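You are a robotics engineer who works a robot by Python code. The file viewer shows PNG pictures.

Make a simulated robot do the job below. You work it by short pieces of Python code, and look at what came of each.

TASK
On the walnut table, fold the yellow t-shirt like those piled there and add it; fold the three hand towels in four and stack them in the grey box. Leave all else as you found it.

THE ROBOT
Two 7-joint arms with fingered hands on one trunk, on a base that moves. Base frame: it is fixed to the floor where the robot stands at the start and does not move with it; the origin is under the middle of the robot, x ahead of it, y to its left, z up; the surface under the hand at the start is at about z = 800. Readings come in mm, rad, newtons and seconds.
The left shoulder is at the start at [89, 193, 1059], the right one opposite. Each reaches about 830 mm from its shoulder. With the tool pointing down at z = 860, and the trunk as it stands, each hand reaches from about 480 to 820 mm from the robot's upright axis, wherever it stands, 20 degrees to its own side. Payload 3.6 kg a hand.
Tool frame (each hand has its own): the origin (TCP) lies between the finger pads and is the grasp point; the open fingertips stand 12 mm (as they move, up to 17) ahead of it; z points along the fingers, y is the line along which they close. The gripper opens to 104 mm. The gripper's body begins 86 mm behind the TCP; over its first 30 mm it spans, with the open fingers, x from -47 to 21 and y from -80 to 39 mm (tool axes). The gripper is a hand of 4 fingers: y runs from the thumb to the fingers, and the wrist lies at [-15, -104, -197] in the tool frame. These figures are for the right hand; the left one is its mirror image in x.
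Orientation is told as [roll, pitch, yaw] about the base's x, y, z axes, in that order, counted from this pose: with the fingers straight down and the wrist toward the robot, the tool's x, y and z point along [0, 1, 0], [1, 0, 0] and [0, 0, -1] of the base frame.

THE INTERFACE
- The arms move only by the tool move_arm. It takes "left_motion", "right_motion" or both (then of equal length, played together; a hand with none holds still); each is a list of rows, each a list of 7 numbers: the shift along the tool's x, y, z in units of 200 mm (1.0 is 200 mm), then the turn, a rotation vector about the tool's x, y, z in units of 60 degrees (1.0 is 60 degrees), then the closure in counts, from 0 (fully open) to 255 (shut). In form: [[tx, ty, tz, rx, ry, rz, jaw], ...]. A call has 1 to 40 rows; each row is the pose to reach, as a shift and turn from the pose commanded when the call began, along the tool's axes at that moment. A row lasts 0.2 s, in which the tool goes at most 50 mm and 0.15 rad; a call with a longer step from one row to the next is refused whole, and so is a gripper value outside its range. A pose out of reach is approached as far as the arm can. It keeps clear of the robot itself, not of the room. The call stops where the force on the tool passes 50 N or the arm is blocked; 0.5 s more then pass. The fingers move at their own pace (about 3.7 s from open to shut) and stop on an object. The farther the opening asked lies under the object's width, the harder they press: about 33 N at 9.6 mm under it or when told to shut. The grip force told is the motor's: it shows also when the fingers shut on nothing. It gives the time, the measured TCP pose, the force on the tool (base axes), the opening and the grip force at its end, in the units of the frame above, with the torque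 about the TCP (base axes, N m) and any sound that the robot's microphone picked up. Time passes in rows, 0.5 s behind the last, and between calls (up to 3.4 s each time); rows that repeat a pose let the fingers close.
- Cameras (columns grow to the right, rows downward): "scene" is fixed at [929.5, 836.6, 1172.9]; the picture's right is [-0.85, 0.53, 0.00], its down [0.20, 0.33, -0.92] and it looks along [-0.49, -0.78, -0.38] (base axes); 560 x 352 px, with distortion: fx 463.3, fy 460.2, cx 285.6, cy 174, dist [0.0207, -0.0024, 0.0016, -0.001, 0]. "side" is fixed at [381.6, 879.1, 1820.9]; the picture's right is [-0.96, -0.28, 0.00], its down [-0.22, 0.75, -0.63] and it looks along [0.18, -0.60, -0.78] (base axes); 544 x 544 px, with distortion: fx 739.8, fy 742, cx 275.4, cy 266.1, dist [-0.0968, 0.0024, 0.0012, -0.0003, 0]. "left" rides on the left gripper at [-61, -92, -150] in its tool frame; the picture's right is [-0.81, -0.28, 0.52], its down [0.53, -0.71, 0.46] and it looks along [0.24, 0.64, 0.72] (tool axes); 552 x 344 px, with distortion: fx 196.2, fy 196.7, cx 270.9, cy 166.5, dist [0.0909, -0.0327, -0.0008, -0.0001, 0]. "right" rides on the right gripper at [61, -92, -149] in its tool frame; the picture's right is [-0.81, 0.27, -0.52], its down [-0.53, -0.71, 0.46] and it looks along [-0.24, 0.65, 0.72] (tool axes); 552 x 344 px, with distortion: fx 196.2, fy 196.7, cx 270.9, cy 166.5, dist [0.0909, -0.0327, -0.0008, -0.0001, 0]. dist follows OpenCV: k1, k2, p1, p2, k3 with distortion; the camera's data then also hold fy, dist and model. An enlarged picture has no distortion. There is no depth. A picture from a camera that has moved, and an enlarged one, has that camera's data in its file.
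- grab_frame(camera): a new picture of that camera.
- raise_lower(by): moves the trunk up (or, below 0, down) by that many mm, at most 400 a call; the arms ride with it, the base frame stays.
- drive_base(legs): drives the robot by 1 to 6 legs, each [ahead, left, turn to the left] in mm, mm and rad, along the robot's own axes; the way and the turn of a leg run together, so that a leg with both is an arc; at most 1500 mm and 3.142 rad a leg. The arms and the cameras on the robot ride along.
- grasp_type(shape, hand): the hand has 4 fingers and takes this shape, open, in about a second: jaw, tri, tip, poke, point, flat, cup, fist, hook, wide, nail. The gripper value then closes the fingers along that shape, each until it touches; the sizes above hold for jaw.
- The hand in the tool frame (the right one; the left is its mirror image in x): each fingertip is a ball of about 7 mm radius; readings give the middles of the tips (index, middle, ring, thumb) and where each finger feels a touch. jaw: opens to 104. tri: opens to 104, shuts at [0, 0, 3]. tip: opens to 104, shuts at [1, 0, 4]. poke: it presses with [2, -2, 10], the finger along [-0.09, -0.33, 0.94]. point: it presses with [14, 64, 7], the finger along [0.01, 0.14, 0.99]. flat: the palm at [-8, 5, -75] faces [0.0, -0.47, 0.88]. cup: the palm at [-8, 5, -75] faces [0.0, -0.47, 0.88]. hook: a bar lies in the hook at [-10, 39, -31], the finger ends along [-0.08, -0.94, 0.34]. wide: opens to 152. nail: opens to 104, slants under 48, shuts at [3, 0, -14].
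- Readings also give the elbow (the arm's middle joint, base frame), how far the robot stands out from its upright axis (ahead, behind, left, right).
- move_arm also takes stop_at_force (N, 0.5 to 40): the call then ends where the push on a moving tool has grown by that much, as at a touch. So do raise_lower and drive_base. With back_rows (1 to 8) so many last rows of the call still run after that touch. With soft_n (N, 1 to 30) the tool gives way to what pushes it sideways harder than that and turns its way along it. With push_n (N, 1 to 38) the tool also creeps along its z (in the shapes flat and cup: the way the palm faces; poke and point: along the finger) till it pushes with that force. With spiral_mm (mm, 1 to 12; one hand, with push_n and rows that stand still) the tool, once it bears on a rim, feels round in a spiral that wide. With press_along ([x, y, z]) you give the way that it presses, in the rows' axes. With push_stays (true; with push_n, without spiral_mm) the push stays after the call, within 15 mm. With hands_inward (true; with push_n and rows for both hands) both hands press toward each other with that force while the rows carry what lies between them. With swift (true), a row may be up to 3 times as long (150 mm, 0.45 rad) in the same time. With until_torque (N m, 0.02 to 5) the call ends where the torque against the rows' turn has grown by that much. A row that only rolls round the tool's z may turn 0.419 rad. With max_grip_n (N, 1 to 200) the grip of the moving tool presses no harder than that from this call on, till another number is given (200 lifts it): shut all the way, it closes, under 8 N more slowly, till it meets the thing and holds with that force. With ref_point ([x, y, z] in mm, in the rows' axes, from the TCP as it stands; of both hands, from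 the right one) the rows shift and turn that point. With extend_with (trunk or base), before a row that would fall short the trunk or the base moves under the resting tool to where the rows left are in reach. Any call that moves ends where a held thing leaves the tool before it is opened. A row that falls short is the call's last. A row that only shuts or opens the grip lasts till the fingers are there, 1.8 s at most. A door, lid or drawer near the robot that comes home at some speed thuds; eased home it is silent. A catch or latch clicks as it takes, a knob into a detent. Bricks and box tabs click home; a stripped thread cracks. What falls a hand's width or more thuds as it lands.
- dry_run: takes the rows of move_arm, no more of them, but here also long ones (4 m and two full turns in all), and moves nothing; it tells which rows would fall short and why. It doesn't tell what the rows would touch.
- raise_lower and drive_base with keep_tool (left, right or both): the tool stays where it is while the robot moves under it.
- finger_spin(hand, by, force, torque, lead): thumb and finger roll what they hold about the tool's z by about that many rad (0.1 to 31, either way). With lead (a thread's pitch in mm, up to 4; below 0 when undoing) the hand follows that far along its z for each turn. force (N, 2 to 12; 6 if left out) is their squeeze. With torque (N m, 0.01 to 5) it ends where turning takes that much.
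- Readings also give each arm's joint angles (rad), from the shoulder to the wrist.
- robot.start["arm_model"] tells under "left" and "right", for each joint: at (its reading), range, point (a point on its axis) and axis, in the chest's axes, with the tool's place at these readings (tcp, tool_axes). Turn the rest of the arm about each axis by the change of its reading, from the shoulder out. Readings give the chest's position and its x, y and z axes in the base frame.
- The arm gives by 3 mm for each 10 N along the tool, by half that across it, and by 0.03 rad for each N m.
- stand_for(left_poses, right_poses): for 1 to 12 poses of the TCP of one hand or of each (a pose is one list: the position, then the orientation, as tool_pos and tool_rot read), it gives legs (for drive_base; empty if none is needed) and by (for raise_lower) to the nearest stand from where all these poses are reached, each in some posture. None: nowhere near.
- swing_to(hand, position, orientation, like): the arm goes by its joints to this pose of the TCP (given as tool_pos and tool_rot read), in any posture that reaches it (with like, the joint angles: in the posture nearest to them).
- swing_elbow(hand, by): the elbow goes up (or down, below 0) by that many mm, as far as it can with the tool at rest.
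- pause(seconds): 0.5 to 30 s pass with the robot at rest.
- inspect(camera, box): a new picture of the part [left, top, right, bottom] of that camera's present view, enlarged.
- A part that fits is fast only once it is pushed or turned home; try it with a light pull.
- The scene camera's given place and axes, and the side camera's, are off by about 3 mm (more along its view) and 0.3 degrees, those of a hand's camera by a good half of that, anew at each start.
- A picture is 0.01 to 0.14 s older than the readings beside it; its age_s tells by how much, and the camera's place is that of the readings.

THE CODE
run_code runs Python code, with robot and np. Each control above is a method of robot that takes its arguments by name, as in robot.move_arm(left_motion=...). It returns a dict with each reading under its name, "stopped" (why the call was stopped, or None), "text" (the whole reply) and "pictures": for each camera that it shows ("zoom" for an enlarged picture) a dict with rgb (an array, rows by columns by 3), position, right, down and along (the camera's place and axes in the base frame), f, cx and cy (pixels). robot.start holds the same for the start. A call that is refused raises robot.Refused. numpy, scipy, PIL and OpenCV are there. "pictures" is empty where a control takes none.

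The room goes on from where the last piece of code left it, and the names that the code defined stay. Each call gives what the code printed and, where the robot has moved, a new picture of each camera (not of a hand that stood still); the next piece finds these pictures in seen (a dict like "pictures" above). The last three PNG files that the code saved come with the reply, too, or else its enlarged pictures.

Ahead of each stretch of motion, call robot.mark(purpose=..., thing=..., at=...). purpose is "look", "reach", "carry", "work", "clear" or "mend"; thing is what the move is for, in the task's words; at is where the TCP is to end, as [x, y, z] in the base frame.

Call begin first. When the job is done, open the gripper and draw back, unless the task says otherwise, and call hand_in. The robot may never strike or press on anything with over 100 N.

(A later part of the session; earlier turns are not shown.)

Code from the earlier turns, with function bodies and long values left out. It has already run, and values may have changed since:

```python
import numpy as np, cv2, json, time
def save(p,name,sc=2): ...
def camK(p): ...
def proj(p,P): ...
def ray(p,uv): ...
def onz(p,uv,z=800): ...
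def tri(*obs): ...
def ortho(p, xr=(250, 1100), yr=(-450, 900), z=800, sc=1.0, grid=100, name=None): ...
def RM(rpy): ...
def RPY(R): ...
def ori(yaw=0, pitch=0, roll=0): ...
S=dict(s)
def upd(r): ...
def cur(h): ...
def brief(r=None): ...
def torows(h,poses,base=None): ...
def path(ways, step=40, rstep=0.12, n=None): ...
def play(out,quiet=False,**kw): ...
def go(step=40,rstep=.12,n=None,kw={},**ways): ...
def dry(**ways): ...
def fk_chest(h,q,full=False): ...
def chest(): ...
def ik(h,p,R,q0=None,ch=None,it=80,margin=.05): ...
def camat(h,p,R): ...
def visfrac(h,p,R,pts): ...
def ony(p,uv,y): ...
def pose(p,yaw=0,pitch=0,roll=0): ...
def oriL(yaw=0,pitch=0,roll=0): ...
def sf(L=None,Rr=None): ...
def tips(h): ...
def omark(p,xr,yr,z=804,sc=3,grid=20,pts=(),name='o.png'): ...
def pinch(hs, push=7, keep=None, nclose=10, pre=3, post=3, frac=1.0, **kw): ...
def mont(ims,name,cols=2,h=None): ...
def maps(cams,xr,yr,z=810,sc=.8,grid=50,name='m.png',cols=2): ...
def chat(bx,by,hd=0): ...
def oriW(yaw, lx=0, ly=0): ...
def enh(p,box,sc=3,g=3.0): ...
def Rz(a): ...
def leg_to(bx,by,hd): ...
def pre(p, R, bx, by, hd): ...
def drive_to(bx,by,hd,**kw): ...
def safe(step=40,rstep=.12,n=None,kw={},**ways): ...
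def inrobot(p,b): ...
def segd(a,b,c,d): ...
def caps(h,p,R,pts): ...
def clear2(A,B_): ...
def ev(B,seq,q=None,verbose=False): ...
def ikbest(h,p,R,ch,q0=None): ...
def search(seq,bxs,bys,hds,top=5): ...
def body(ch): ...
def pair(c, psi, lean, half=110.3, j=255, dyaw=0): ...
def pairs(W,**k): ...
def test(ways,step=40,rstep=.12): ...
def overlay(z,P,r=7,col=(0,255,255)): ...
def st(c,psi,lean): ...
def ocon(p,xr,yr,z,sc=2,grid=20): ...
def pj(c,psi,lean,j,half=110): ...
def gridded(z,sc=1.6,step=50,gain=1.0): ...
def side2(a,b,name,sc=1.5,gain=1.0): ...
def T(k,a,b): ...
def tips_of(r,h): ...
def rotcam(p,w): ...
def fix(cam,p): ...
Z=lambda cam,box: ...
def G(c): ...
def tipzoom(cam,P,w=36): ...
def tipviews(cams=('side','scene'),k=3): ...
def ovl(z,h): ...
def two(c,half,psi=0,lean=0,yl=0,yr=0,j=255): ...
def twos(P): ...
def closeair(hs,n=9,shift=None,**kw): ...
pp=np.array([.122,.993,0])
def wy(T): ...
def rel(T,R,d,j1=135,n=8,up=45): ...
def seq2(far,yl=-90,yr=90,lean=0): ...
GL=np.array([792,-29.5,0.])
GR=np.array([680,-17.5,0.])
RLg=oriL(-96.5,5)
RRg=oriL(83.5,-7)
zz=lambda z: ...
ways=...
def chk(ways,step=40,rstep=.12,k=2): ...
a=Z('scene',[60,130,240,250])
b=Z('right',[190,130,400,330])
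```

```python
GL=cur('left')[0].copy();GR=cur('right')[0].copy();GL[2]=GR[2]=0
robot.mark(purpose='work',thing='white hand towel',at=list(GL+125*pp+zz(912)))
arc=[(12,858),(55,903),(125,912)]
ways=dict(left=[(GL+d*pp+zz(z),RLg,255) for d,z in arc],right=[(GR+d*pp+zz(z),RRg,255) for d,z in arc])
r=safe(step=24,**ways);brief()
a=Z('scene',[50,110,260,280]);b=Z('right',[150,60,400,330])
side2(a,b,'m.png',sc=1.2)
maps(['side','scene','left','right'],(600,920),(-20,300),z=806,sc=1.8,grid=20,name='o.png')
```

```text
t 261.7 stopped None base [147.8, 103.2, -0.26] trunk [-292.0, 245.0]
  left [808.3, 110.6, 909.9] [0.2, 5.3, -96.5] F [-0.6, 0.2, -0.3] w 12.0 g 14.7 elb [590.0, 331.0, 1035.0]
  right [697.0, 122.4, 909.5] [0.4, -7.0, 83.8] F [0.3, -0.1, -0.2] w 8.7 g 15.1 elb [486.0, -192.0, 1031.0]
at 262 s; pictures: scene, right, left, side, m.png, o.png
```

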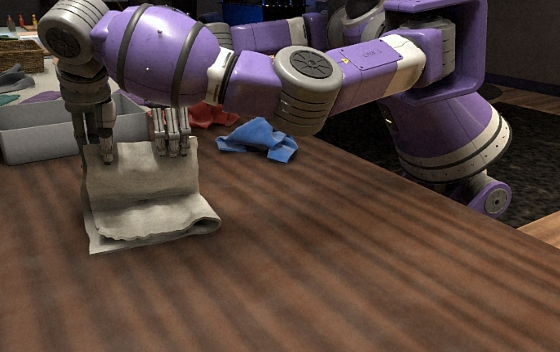

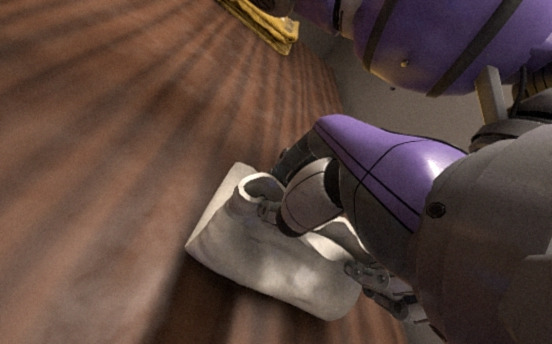

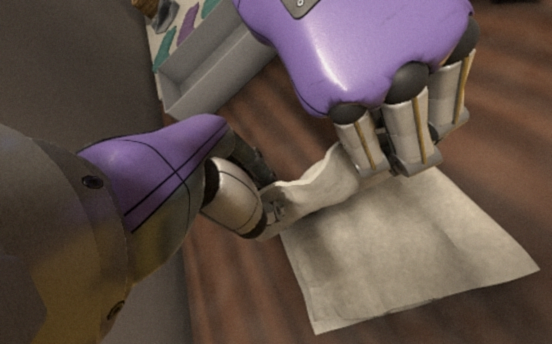

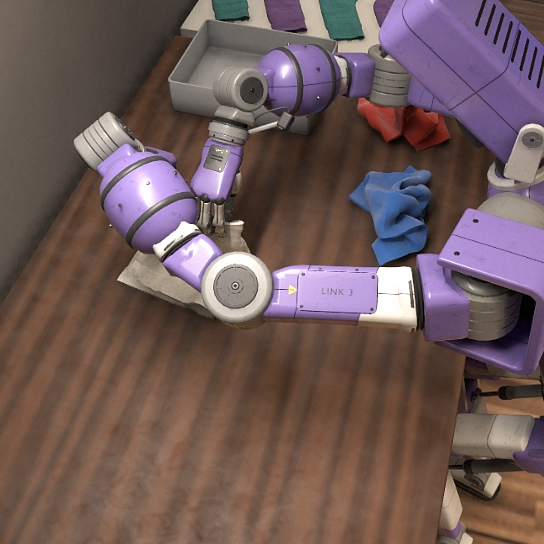

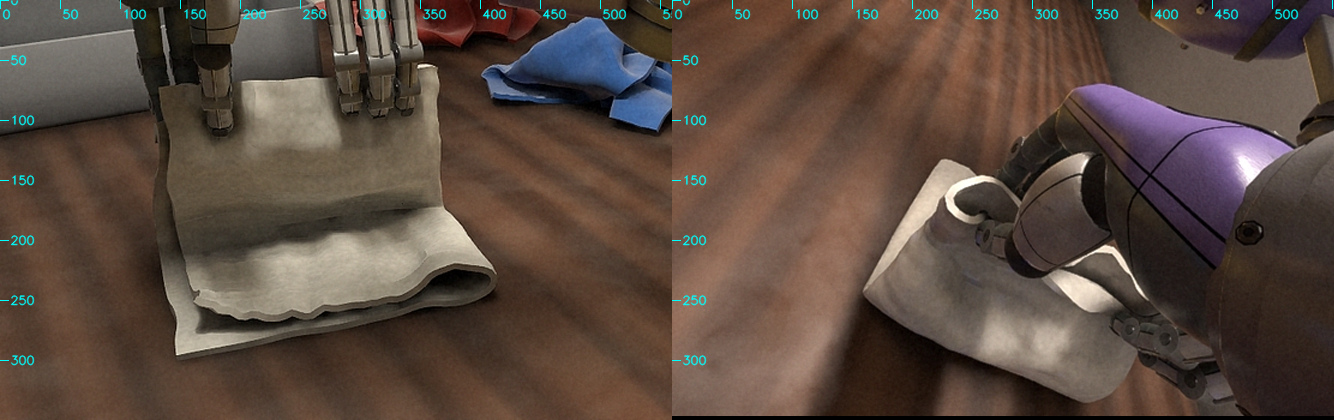

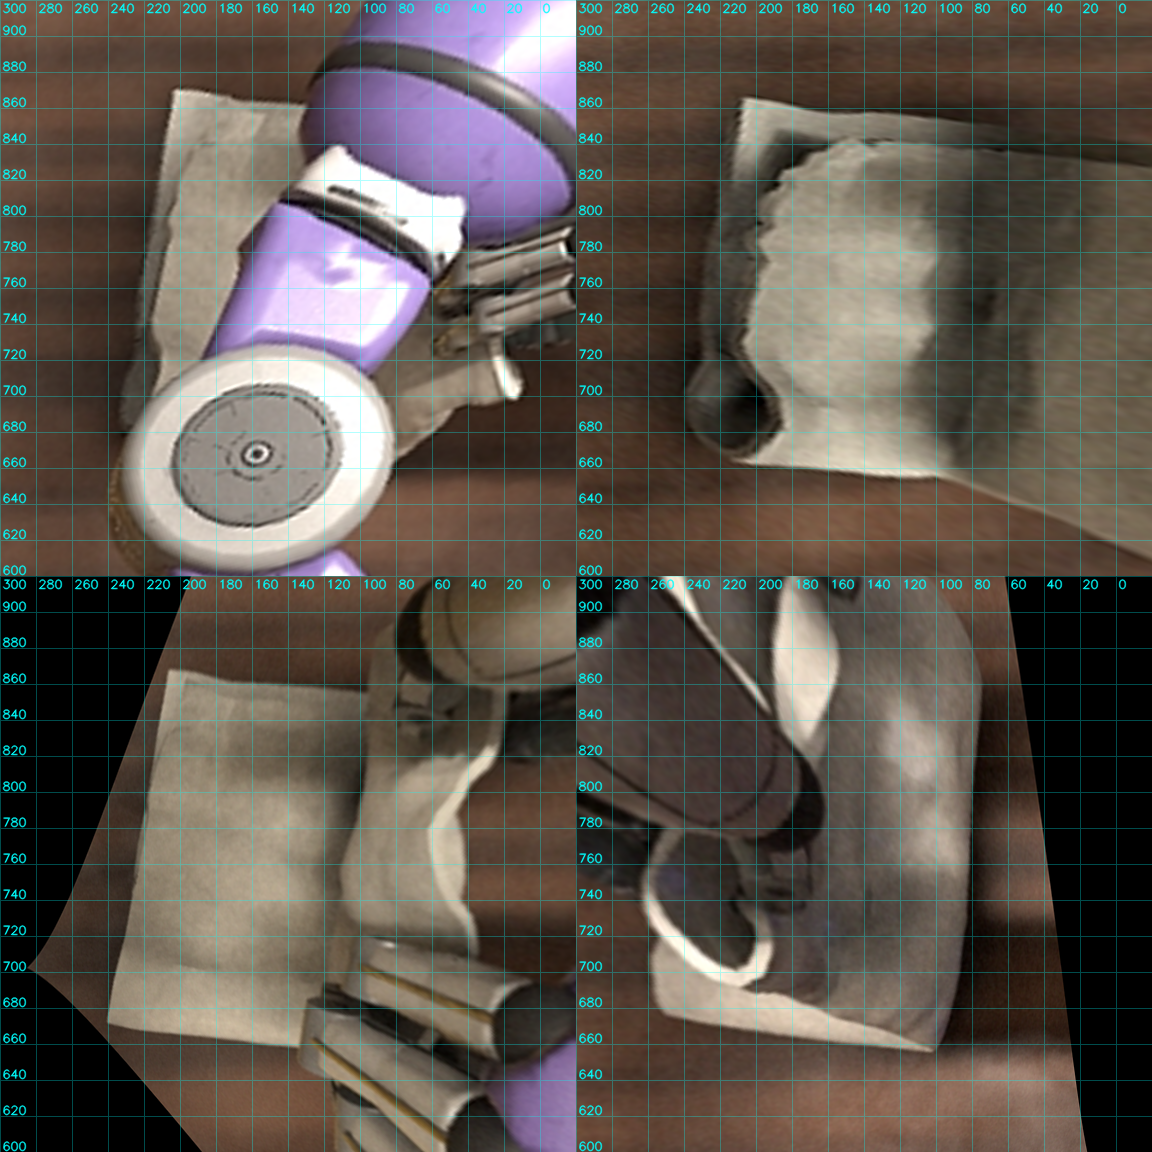

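```python
def onplane(p,uv,P,n):
    C,v=ray(p,uv);return C+v*((np.array(P)-C)@n)/(v@n)
pl=cur('left')[0];pr=cur('right')[0]
for uv,P in[((140,72),pl),((215,68),pl),((275,66),pr),((355,56),pr),((180,112),pl)]: print(np.round(onplane(a,uv,P,pp)))
print(np.round(tips('left')),np.round(tips('right')))
```

```text
[832. 108. 936.]
[779. 114. 932.]
[734. 118. 926.]
[670. 126. 926.]
[809. 111. 900.]
[[800.  99. 904.]
 [818.  98. 906.]
 [835.  99. 909.]
 [807. 116. 910.]] [[692. 135. 907.]
 [709. 133. 907.]
 [724. 125. 910.]
 [695. 117. 908.]]
at 262 s; pictures: none, as the robot has not moved
```

```python
ax=np.array([.991,-.134,0]);pp=np.array([.134,.991,0])
TL=np.array([822,183,831.]);TR=np.array([711,203,836.])
RLg=oriL(-97.5,2);RRg=oriL(82.5,-2)
robot.mark(purpose='work',thing='white hand towel',at=list(TL))
ways=dict(left=[(TL-28*pp+zz(50),RLg,255),(TL-6*pp+zz(16),RLg,255),(TL,RLg,255)],right=[(TR-32*pp+zz(47),RRg,255),(TR-7*pp+zz(15),RRg,255),(TR,RRg,255)])
r=safe(step=20,**ways);brief()
a=Z('scene',[60,150,250,280]);b=Z('right',[150,100,400,330])
side2(a,b,'m.png',sc=1.2)
maps(['side','scene','left','right'],(600,920),(-20,300),z=812,sc=1.8,grid=20,name='o.png')
```

```text
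t 264.0 stopped None base [147.8, 103.2, -0.26] trunk [-292.0, 245.0]
  left [821.7, 183.8, 832.2] [-0.1, 2.0, -97.4] F [-0.9, 1.1, 2.8] w 8.7 g 15.6 elb [576.0, 364.0, 999.0]
  right [710.9, 203.2, 836.0] [-0.1, -2.0, 82.3] F [0.7, 0.4, 1.3] w 8.5 g 15.0 elb [498.0, -105.0, 1031.0]
at 264 s; pictures: scene, right, left, side, m.png, o.png
```

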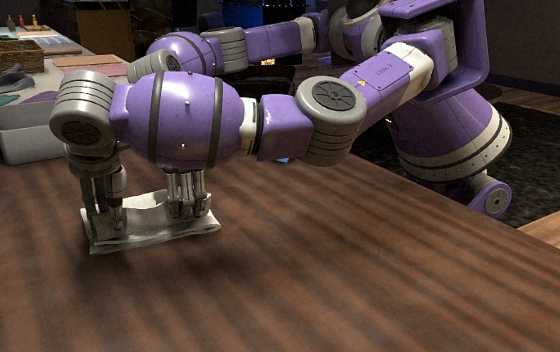

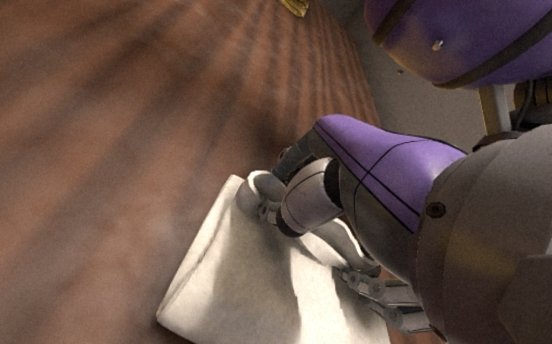

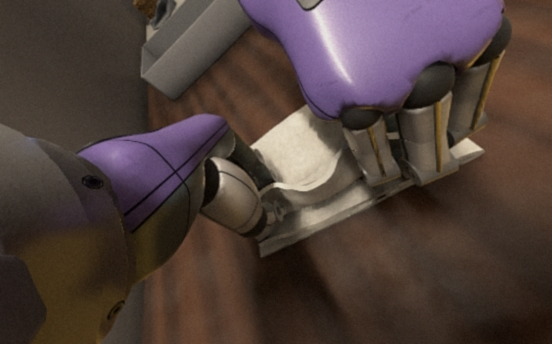

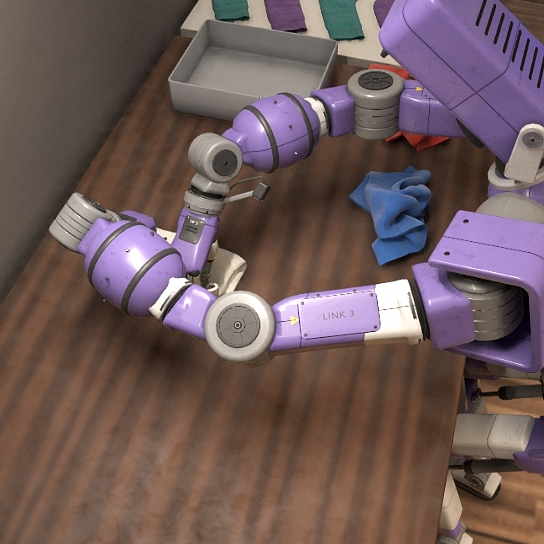

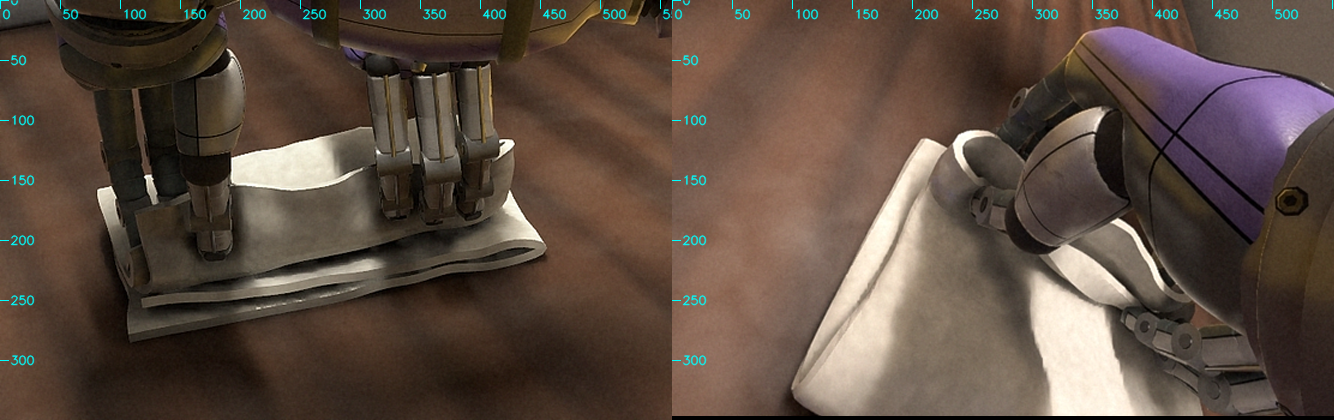

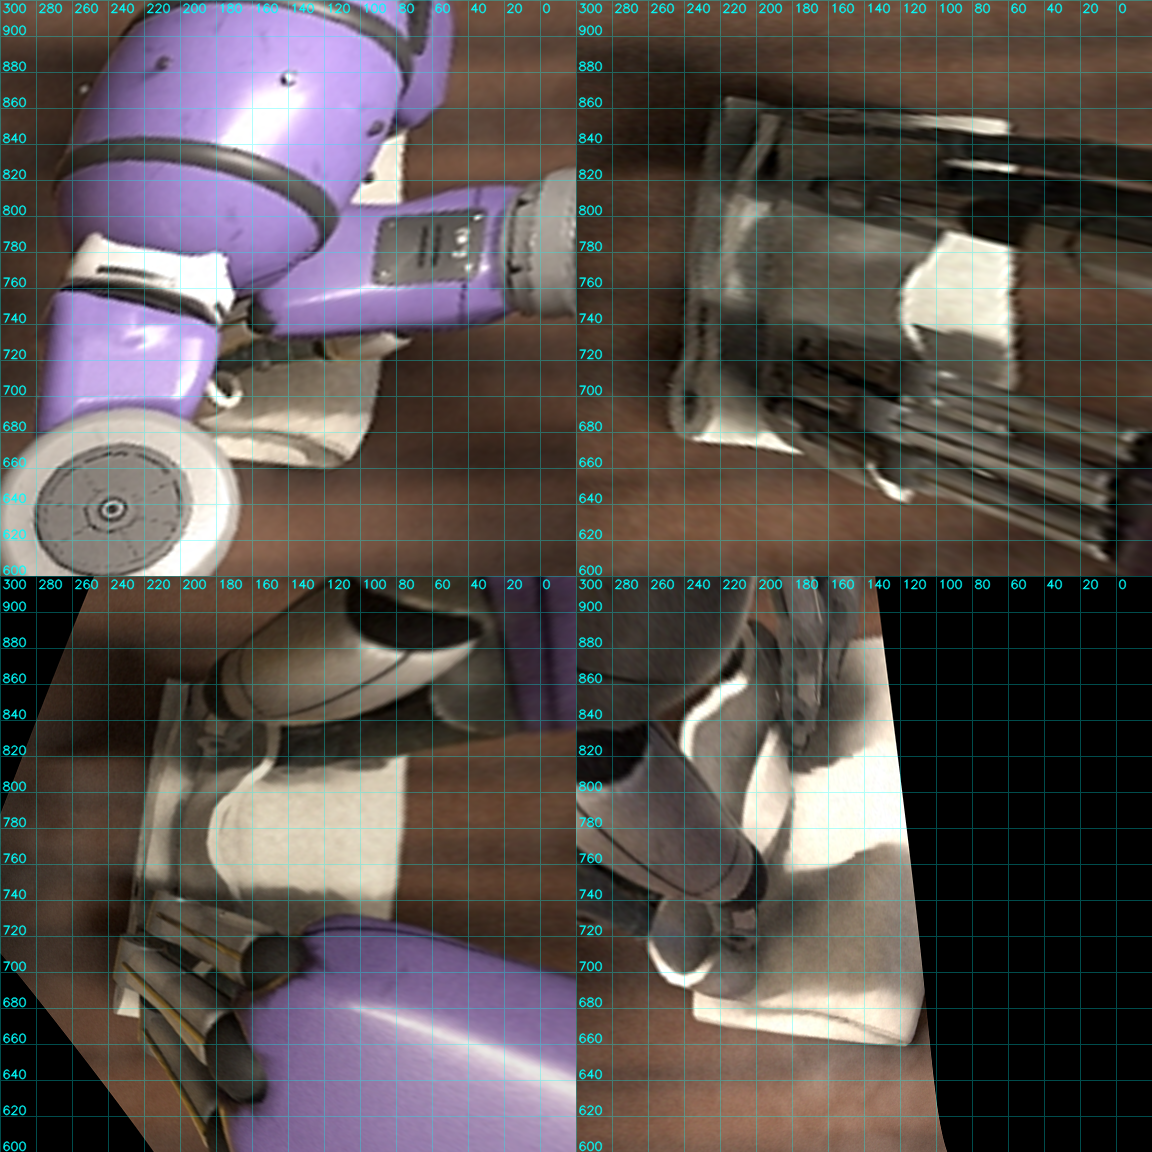

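```python
robot.mark(purpose='clear',thing='white hand towel',at=list(TL+20*pp+zz(55)))
r=play({'left':rel(TL+zz(1),RLg,19*pp,j1=130,up=55),'right':rel(TR,RRg,19*pp,j1=130,up=55)},quiet=True);brief()
a=Z('scene',[60,150,250,280]);b=Z('right',[150,100,400,330])
side2(a,b,'m.png',sc=1.2)
maps(['side','scene','left','right'],(600,920),(-20,300),z=816,sc=1.8,grid=20,name='o.png')
```

```text
t 266.6 stopped None base [147.8, 103.2, -0.26] trunk [-292.0, 245.0]
  left [825.2, 201.7, 888.5] [0.2, 1.9, -97.4] F [-0.5, 0.1, -0.8] w 49.0 g 0.1 elb [579.0, 368.0, 1025.0]
  right [714.2, 221.5, 893.6] [0.0, -2.0, 82.2] F [0.4, 0.1, 0.1] w 49.9 g 0.0 elb [498.0, -82.0, 1061.0]
at 267 s; pictures: scene, right, left, side, m.png, o.png
```

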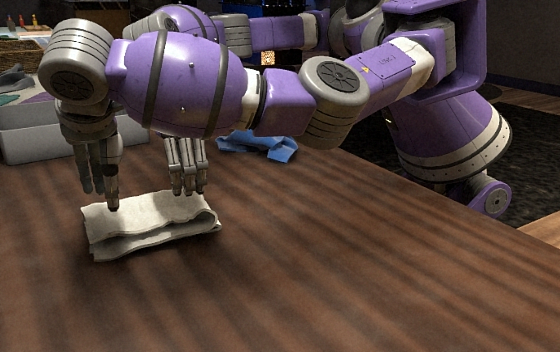

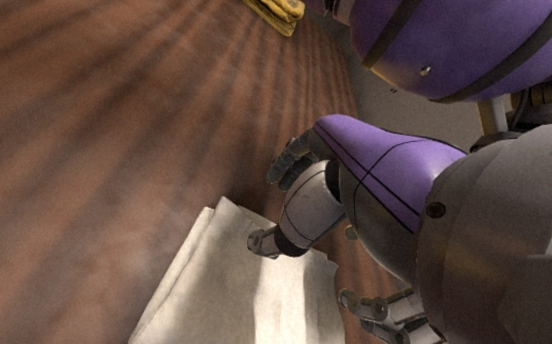

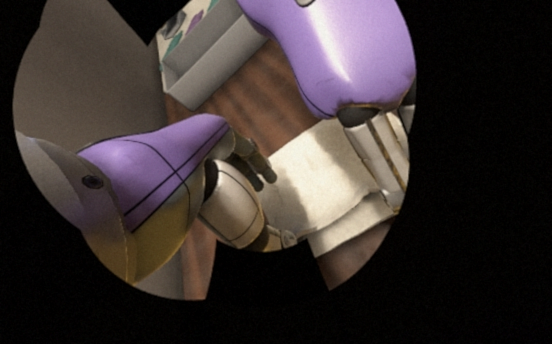

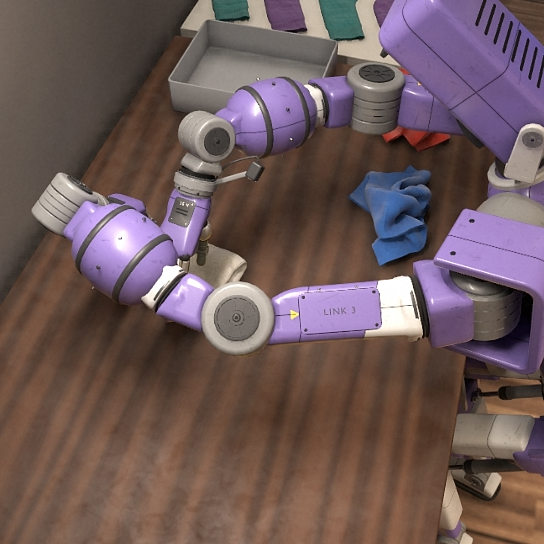

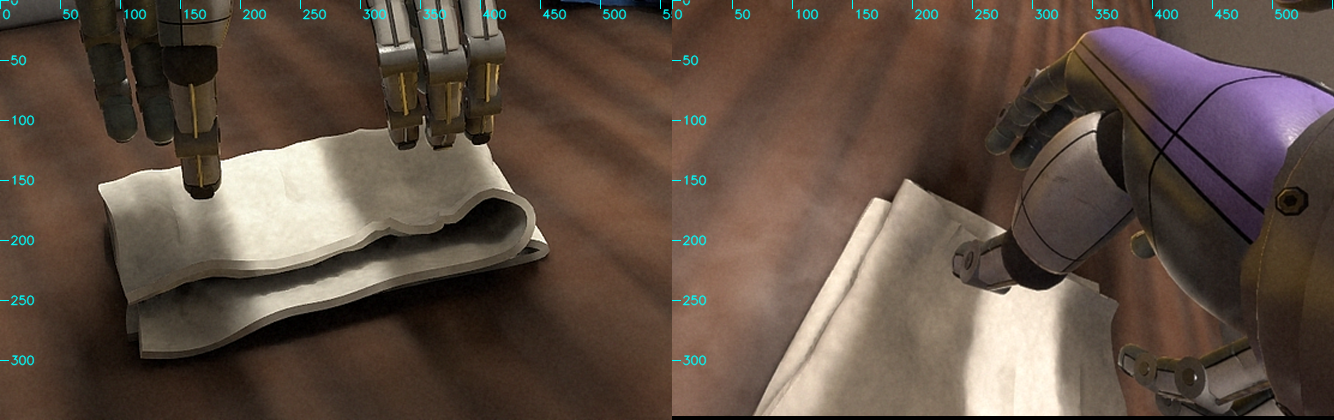

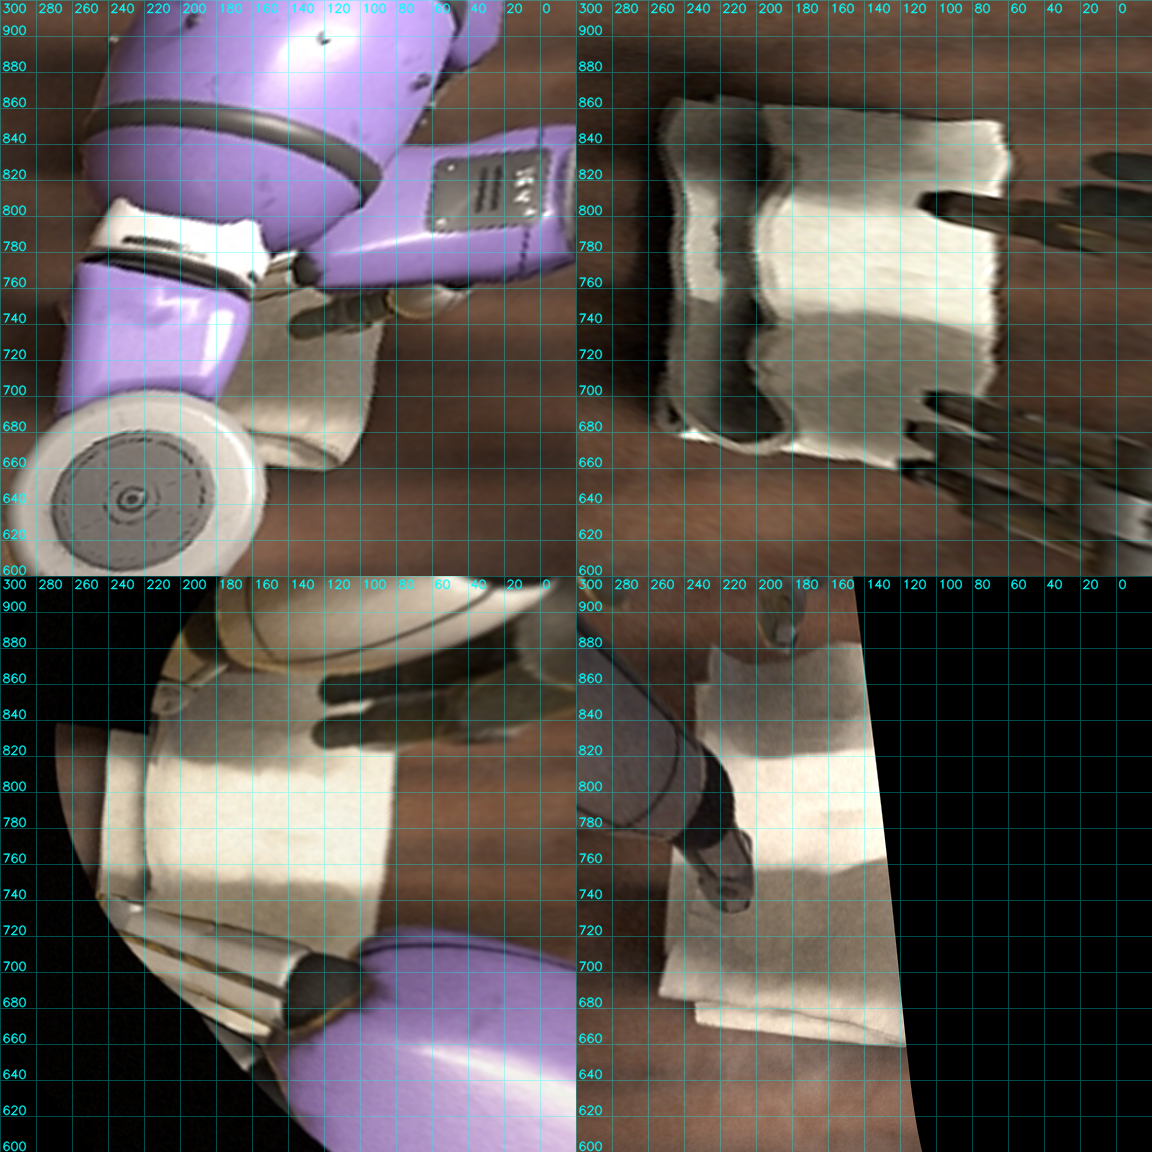

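```python
q0={'right':np.array(S['right_joint angles'])}
sq=[{'right':(np.array(p),oriL(90,pt))} for p,pt in[((795,-300,1015),-5),((795,-330,920),-5),((795,-405,822),-8),((795,-425,900),-8)]]
for B in[(150,-100,-15),(150,-150,-15),(120,-150,-15),(120,-200,-10),(120,-230,0),(150,-60,-20),(150,0,-25),(100,-200,-15)]:
    print(B,ev(B,sq,q=q0))
RRp=oriL(82.5,-12)
ways=dict(left=[((825,225,935),oriL(-85,2),130),((795,300,985),oriL(-55,0),130),((760,340,1000),oriL(-25,0),130),((760,340,1000),oriL(-25,0),130)],
          right=[((714,190,900),oriL(82.5,-4),130),((738,135,885),oriL(82.5,-9),130),((756,109,855),RRp,130),((756,109,826),RRp,130)])
print(chk(ways))
```

```text
(150, -100, -15) (60, 117, 952)
(150, -150, -15) (46, 98, 949)
(120, -150, -15) (70, 105, 951)
(120, -200, -10) (44, 110, 948)
(120, -230, 0) (12, 156, 944)
(150, -60, -20) (89, 107, 956)
(150, 0, -25) (122, 117, 959)
(100, -200, -15) (77, 87, 949)
(13, (0, 20, 934), 'every row is in reach\nleft fingertips at the last pose, as now bent (base frame): [[786.0, 321.0, 996.0], [793.0, 336.0, 996.0], [801.0, 351.0, 999.0], [730.0, 354.0, 997.0]]\nright fingertips at the last pose, as now bent (base frame): [[754.0, 142.0, 829.0], [771.0, 140.0, 829.0], [787.0, 138.0, 833.0], [752.0, 77.0, 816.0]]')
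at 267 s; pictures: scene, side
```

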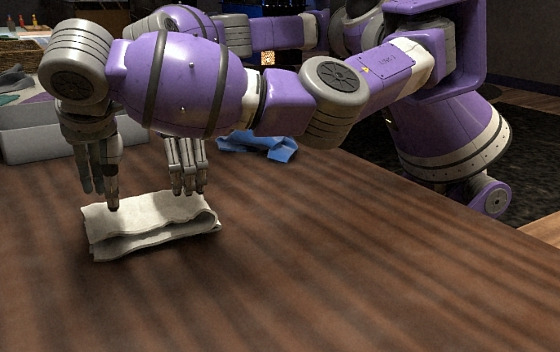

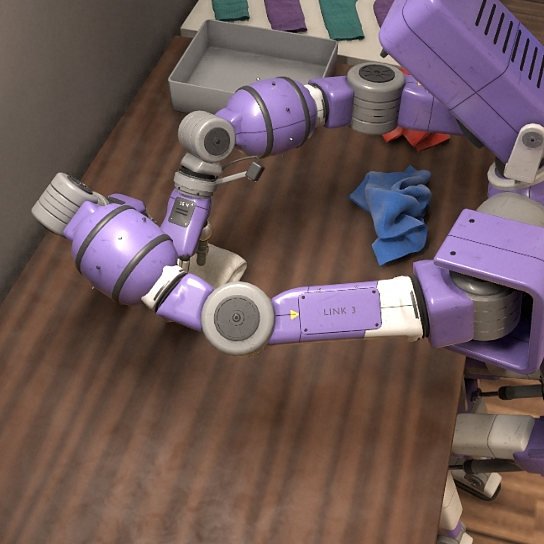

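```python
robot.mark(purpose='reach',thing='white hand towel',at=[756,109,826])
r=safe(**ways);brief();print(np.round(tips('right')))
a=Z('scene',[60,150,250,280]);b=Z('right',[150,100,400,330])
side2(a,b,'m.png',sc=1.2)
maps(['side','scene','left','right'],(600,920),(-20,300),z=816,sc=1.8,grid=20,name='o.png')
```

```text
t 269.6 stopped None base [147.8, 103.2, -0.26] trunk [-292.0, 245.0]
  left [760.2, 339.8, 1000.0] [0.1, 0.0, -25.0] F [-0.4, 0.0, 0.0] w 49.0 g 0.1 elb [454.0, 529.0, 1059.0]
  right [756.4, 109.2, 825.4] [0.0, -11.9, 82.8] F [-0.4, -0.1, 0.2] w 49.9 g 0.1 elb [490.0, -154.0, 1004.0]
[[754. 142. 828.]
 [771. 141. 828.]
 [788. 138. 832.]
 [753.  78. 816.]]
at 270 s; pictures: scene, right, left, side, m.png, o.png
```

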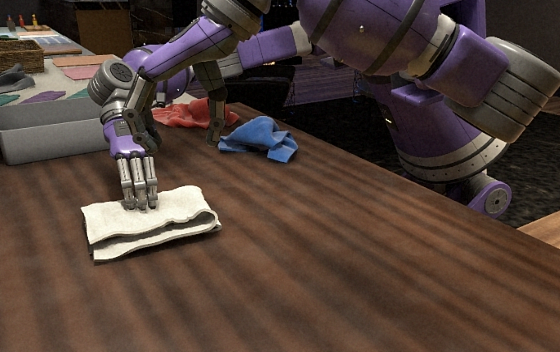

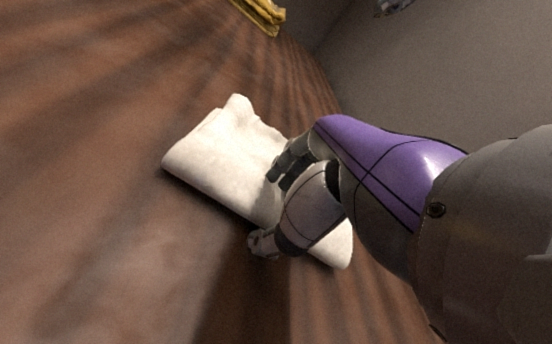

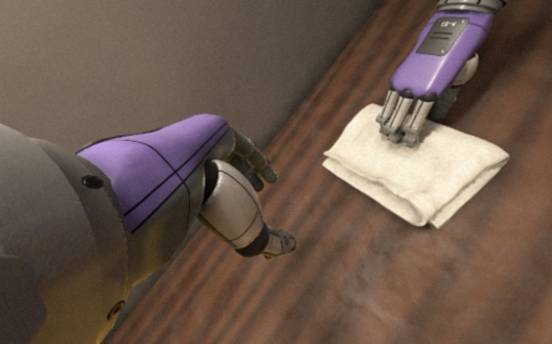

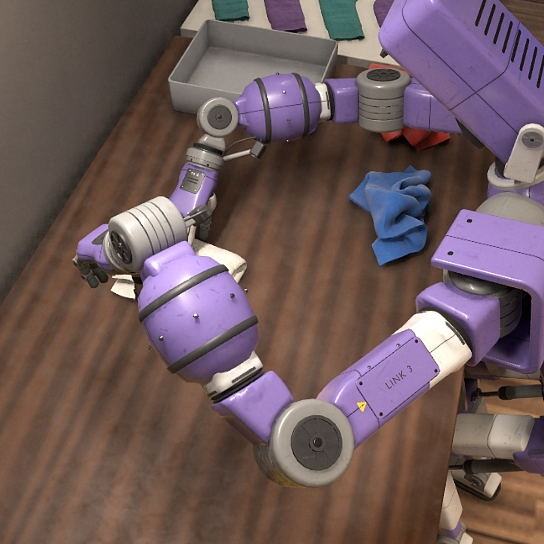

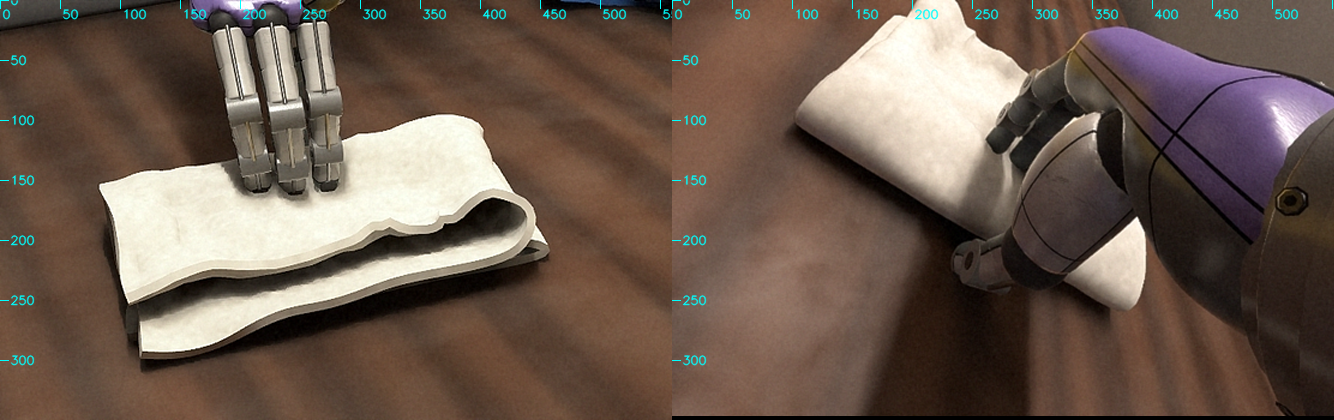

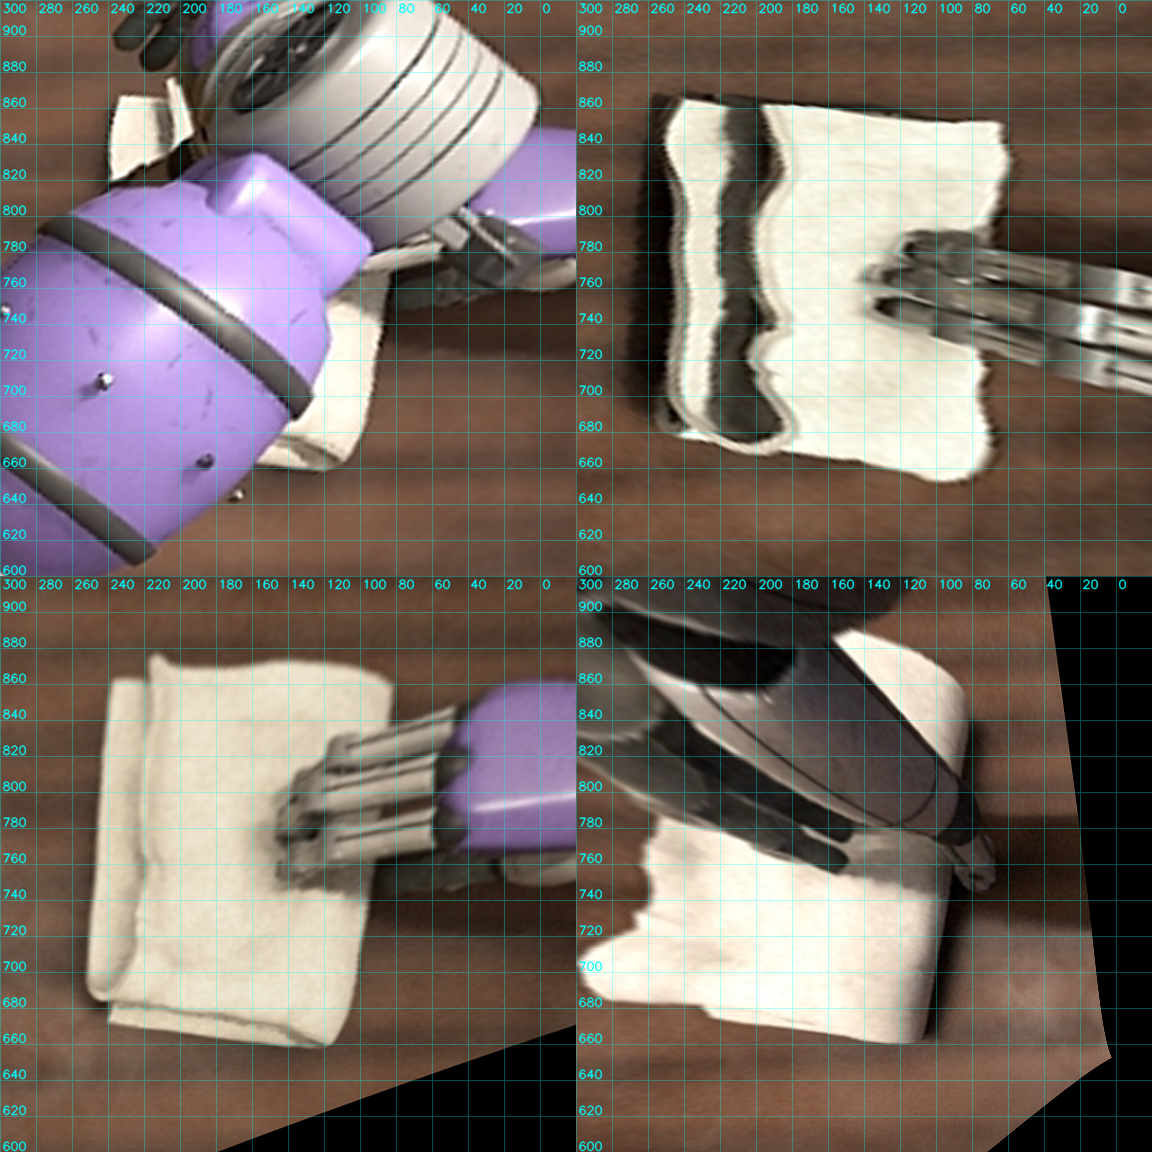

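```python
robot.mark(purpose='reach',thing='white hand towel',at=[758,127,818])
r=play(path(dict(right=[((756.5,111,818.5),RRp,130)]),step=7),quiet=True)
r=pinch(['right'],keep={'right':.8},push=5,nclose=8,pre=2,post=2,max_grip_n=15)
print(np.round(tips('right')))
a=Z('scene',[60,130,250,260]);b=Z('right',[150,100,400,330])
side2(a,b,'m.png',sc=1.2)
```

```text
>> ["right joints allow a turn about the tool's z of: [0.698, -0.175]"]
t 273.2 stopped None base [147.8, 103.2, -0.26] trunk [-292.0, 245.0]
  left [759.8, 339.6, 1000.2] [0.1, 0.0, -25.1] F [-0.4, 0.1, 0.0] w 49.0 g 0.0 elb [454.0, 529.0, 1059.0]
  right [759.1, 128.3, 821.0] [-0.1, -12.1, 82.3] F [0.5, -1.7, 5.3] w 18.6 g 15.2 elb [492.0, -137.0, 1002.0]
[[755. 146. 820.]
 [772. 143. 821.]
 [787. 137. 824.]
 [756. 122. 819.]]
at 273 s; pictures: scene, right, side, m.png
```

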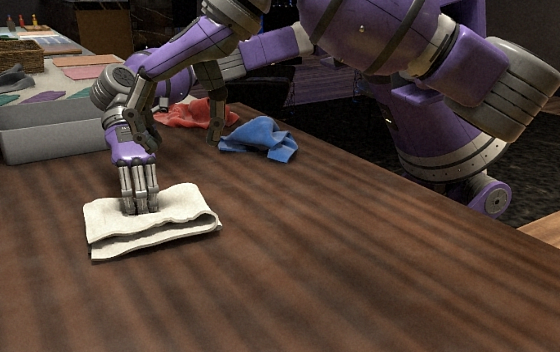

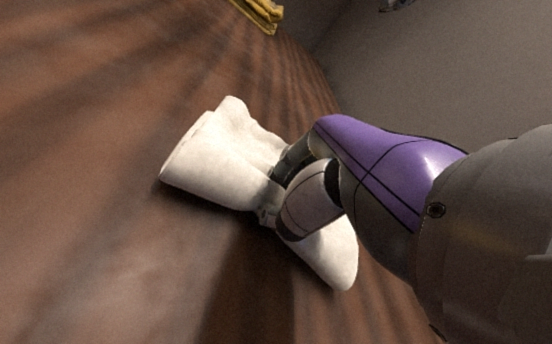

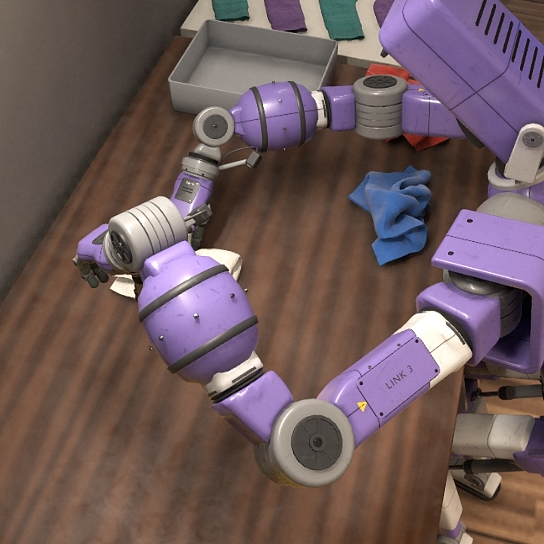

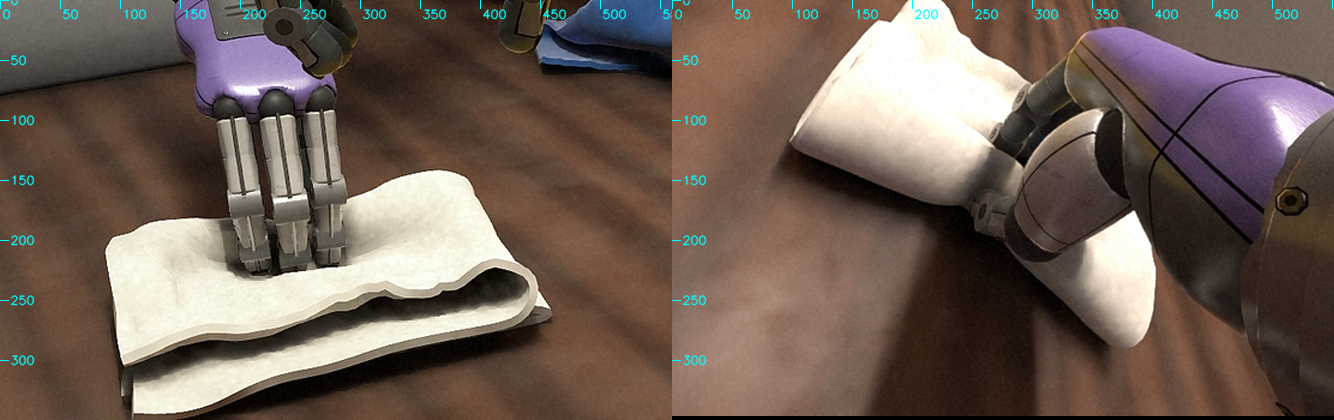

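```python
robot.mark(purpose='carry',thing='white hand towel',at=[765,110,1005])
r=safe(step=26,right=[((761,140,870),RRp,255),((763,150,930),oriL(80,-9),255),((765,125,1005),oriL(75,-6),255)]);brief()
a=Z('scene',[60,30,280,230]);b=Z('left',[280,0,552,250])
side2(a,b,'m.png',sc=1.2)
```

```text
t 275.5 stopped None base [147.8, 103.2, -0.26] trunk [-292.0, 245.0]
  left [760.1, 339.8, 999.9] [0.1, 0.0, -25.1] F [-0.7, 0.1, 0.2] w 49.0 g 0.1 elb [454.0, 529.0, 1059.0]
  right [765.5, 125.0, 1003.1] [0.1, -5.8, 75.3] F [0.0, -0.1, -0.6] w 13.3 g 15.4 elb [493.0, -118.0, 1123.0]
at 276 s; pictures: scene, right, side, m.png
```

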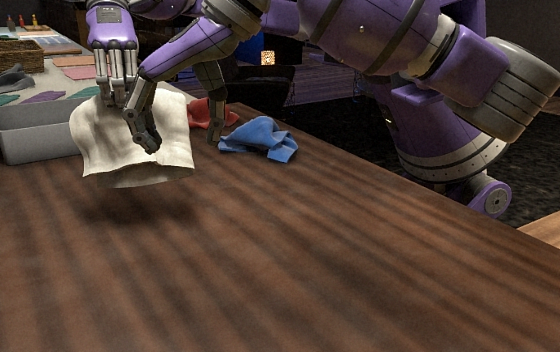

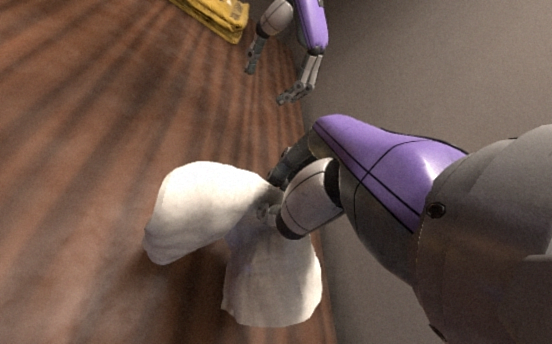

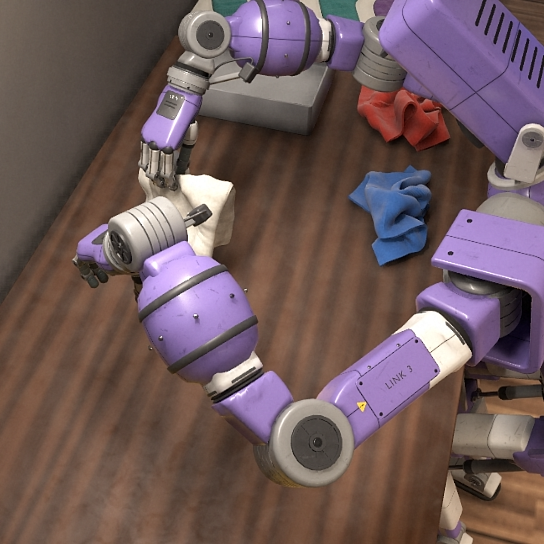

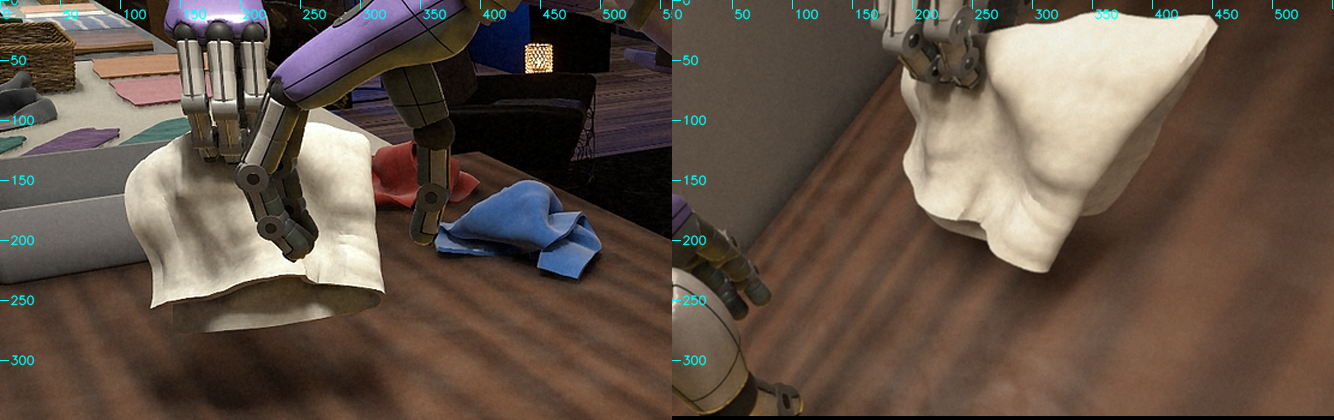

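```python
robot.mark(purpose='carry',thing='white hand towel',at=[795,-330,1030])
r=drive_to(150,-245,0);brief()
maps(['side','scene','right'],(600,1000),(-540,-200),z=877,sc=1.5,grid=20,name='o.png',cols=3)
```

```text
>> ['stops so far: 1', "stopped in leg 1: the robot was blocked (the scanner: something stands in the base's way); the commanded pose is now the measured one"]
t 284.6 stopped stopped in leg 1: the robot was blocked (the scanner: something stands in the base's way); the commanded pose is now the measured one base [147.3, -225.4, -0.005] trunk [-291.0, 245.0]
  left [677.8, 157.1, 1000.0] [0.1, 0.0, -10.5] F [-0.3, -0.1, 0.1] w 49.0 g 0.2 elb [334.0, 263.0, 1059.0]
  right [736.6, -48.9, 1002.5] [0.0, -5.8, 89.9] F [0.3, 0.1, -0.9] w 12.9 g 15.2 elb [535.0, -354.0, 1123.0]
at 285 s; pictures: scene, right, left, side, o.png
```

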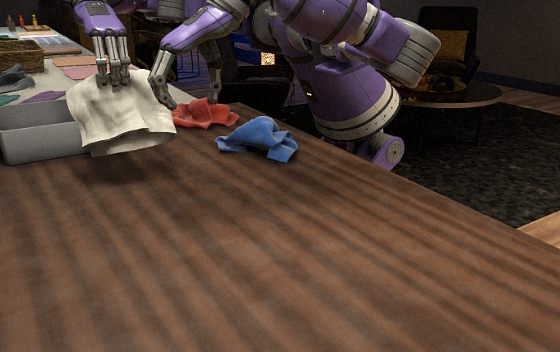

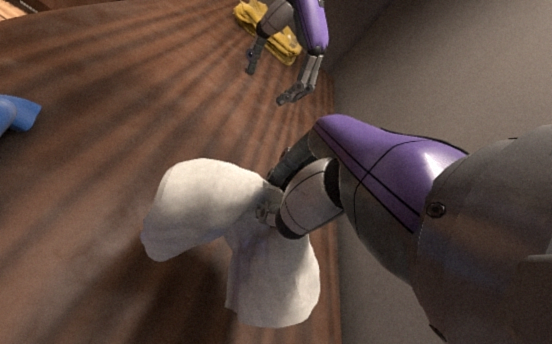

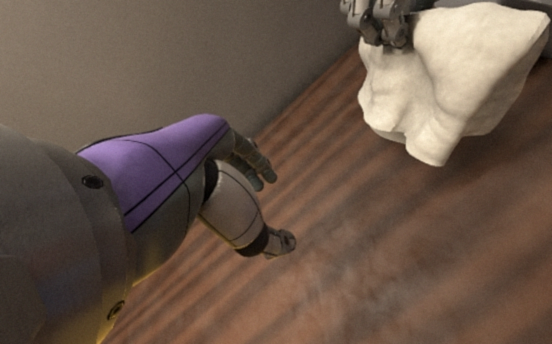

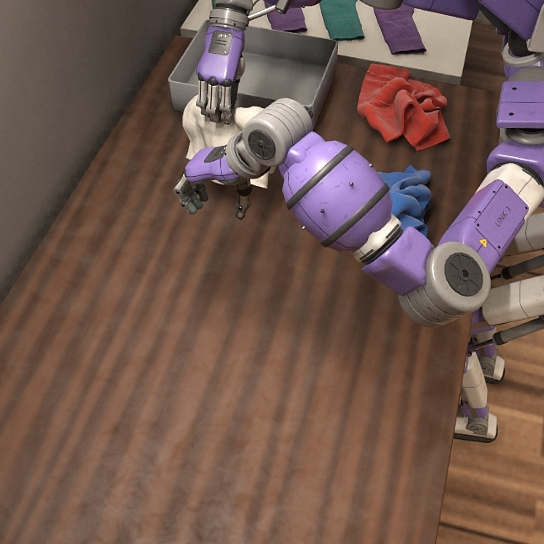

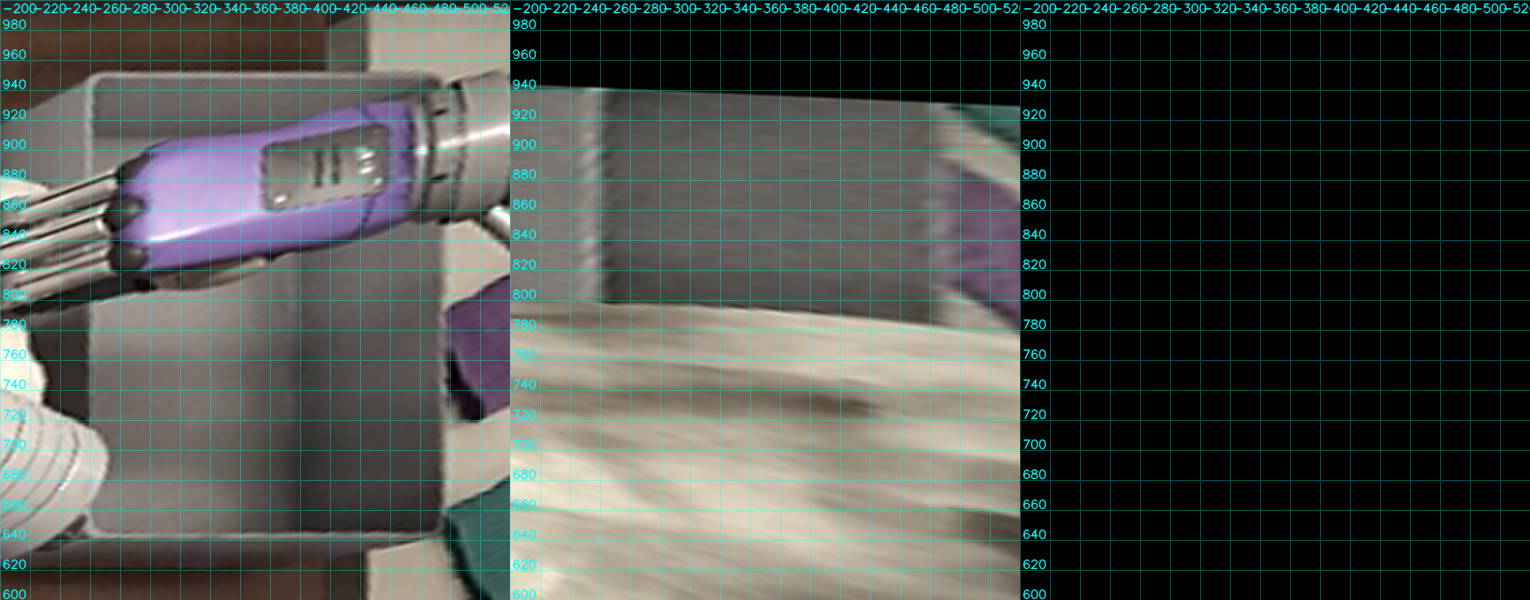

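```python
tv=tipviews()
q0={'right':np.array(S['right_joint angles'])}
for yaw,pt in[(90,-5),(90,-12),(90,0),(85,-5)]:
    sq=[{'right':(np.array(p),oriL(yaw,pt))} for p in[(790,-290,1025),(790,-300,940),(790,-400,830),(790,-425,900)]]
    print(yaw,pt,ev((147.3,-225.4,-.3),sq,q=q0))
```

```text
side left [274.  271.5]
side right [272.5 273.3]
scene left [280.5 174.8]
scene right [279.5 175.5]
90 -5 (1, 179, 957)
90 -12 (1, 199, 941)
90 0 (0, 164, 967)
85 -5 (0, 193, 957)
at 285 s; pictures: m.png
```

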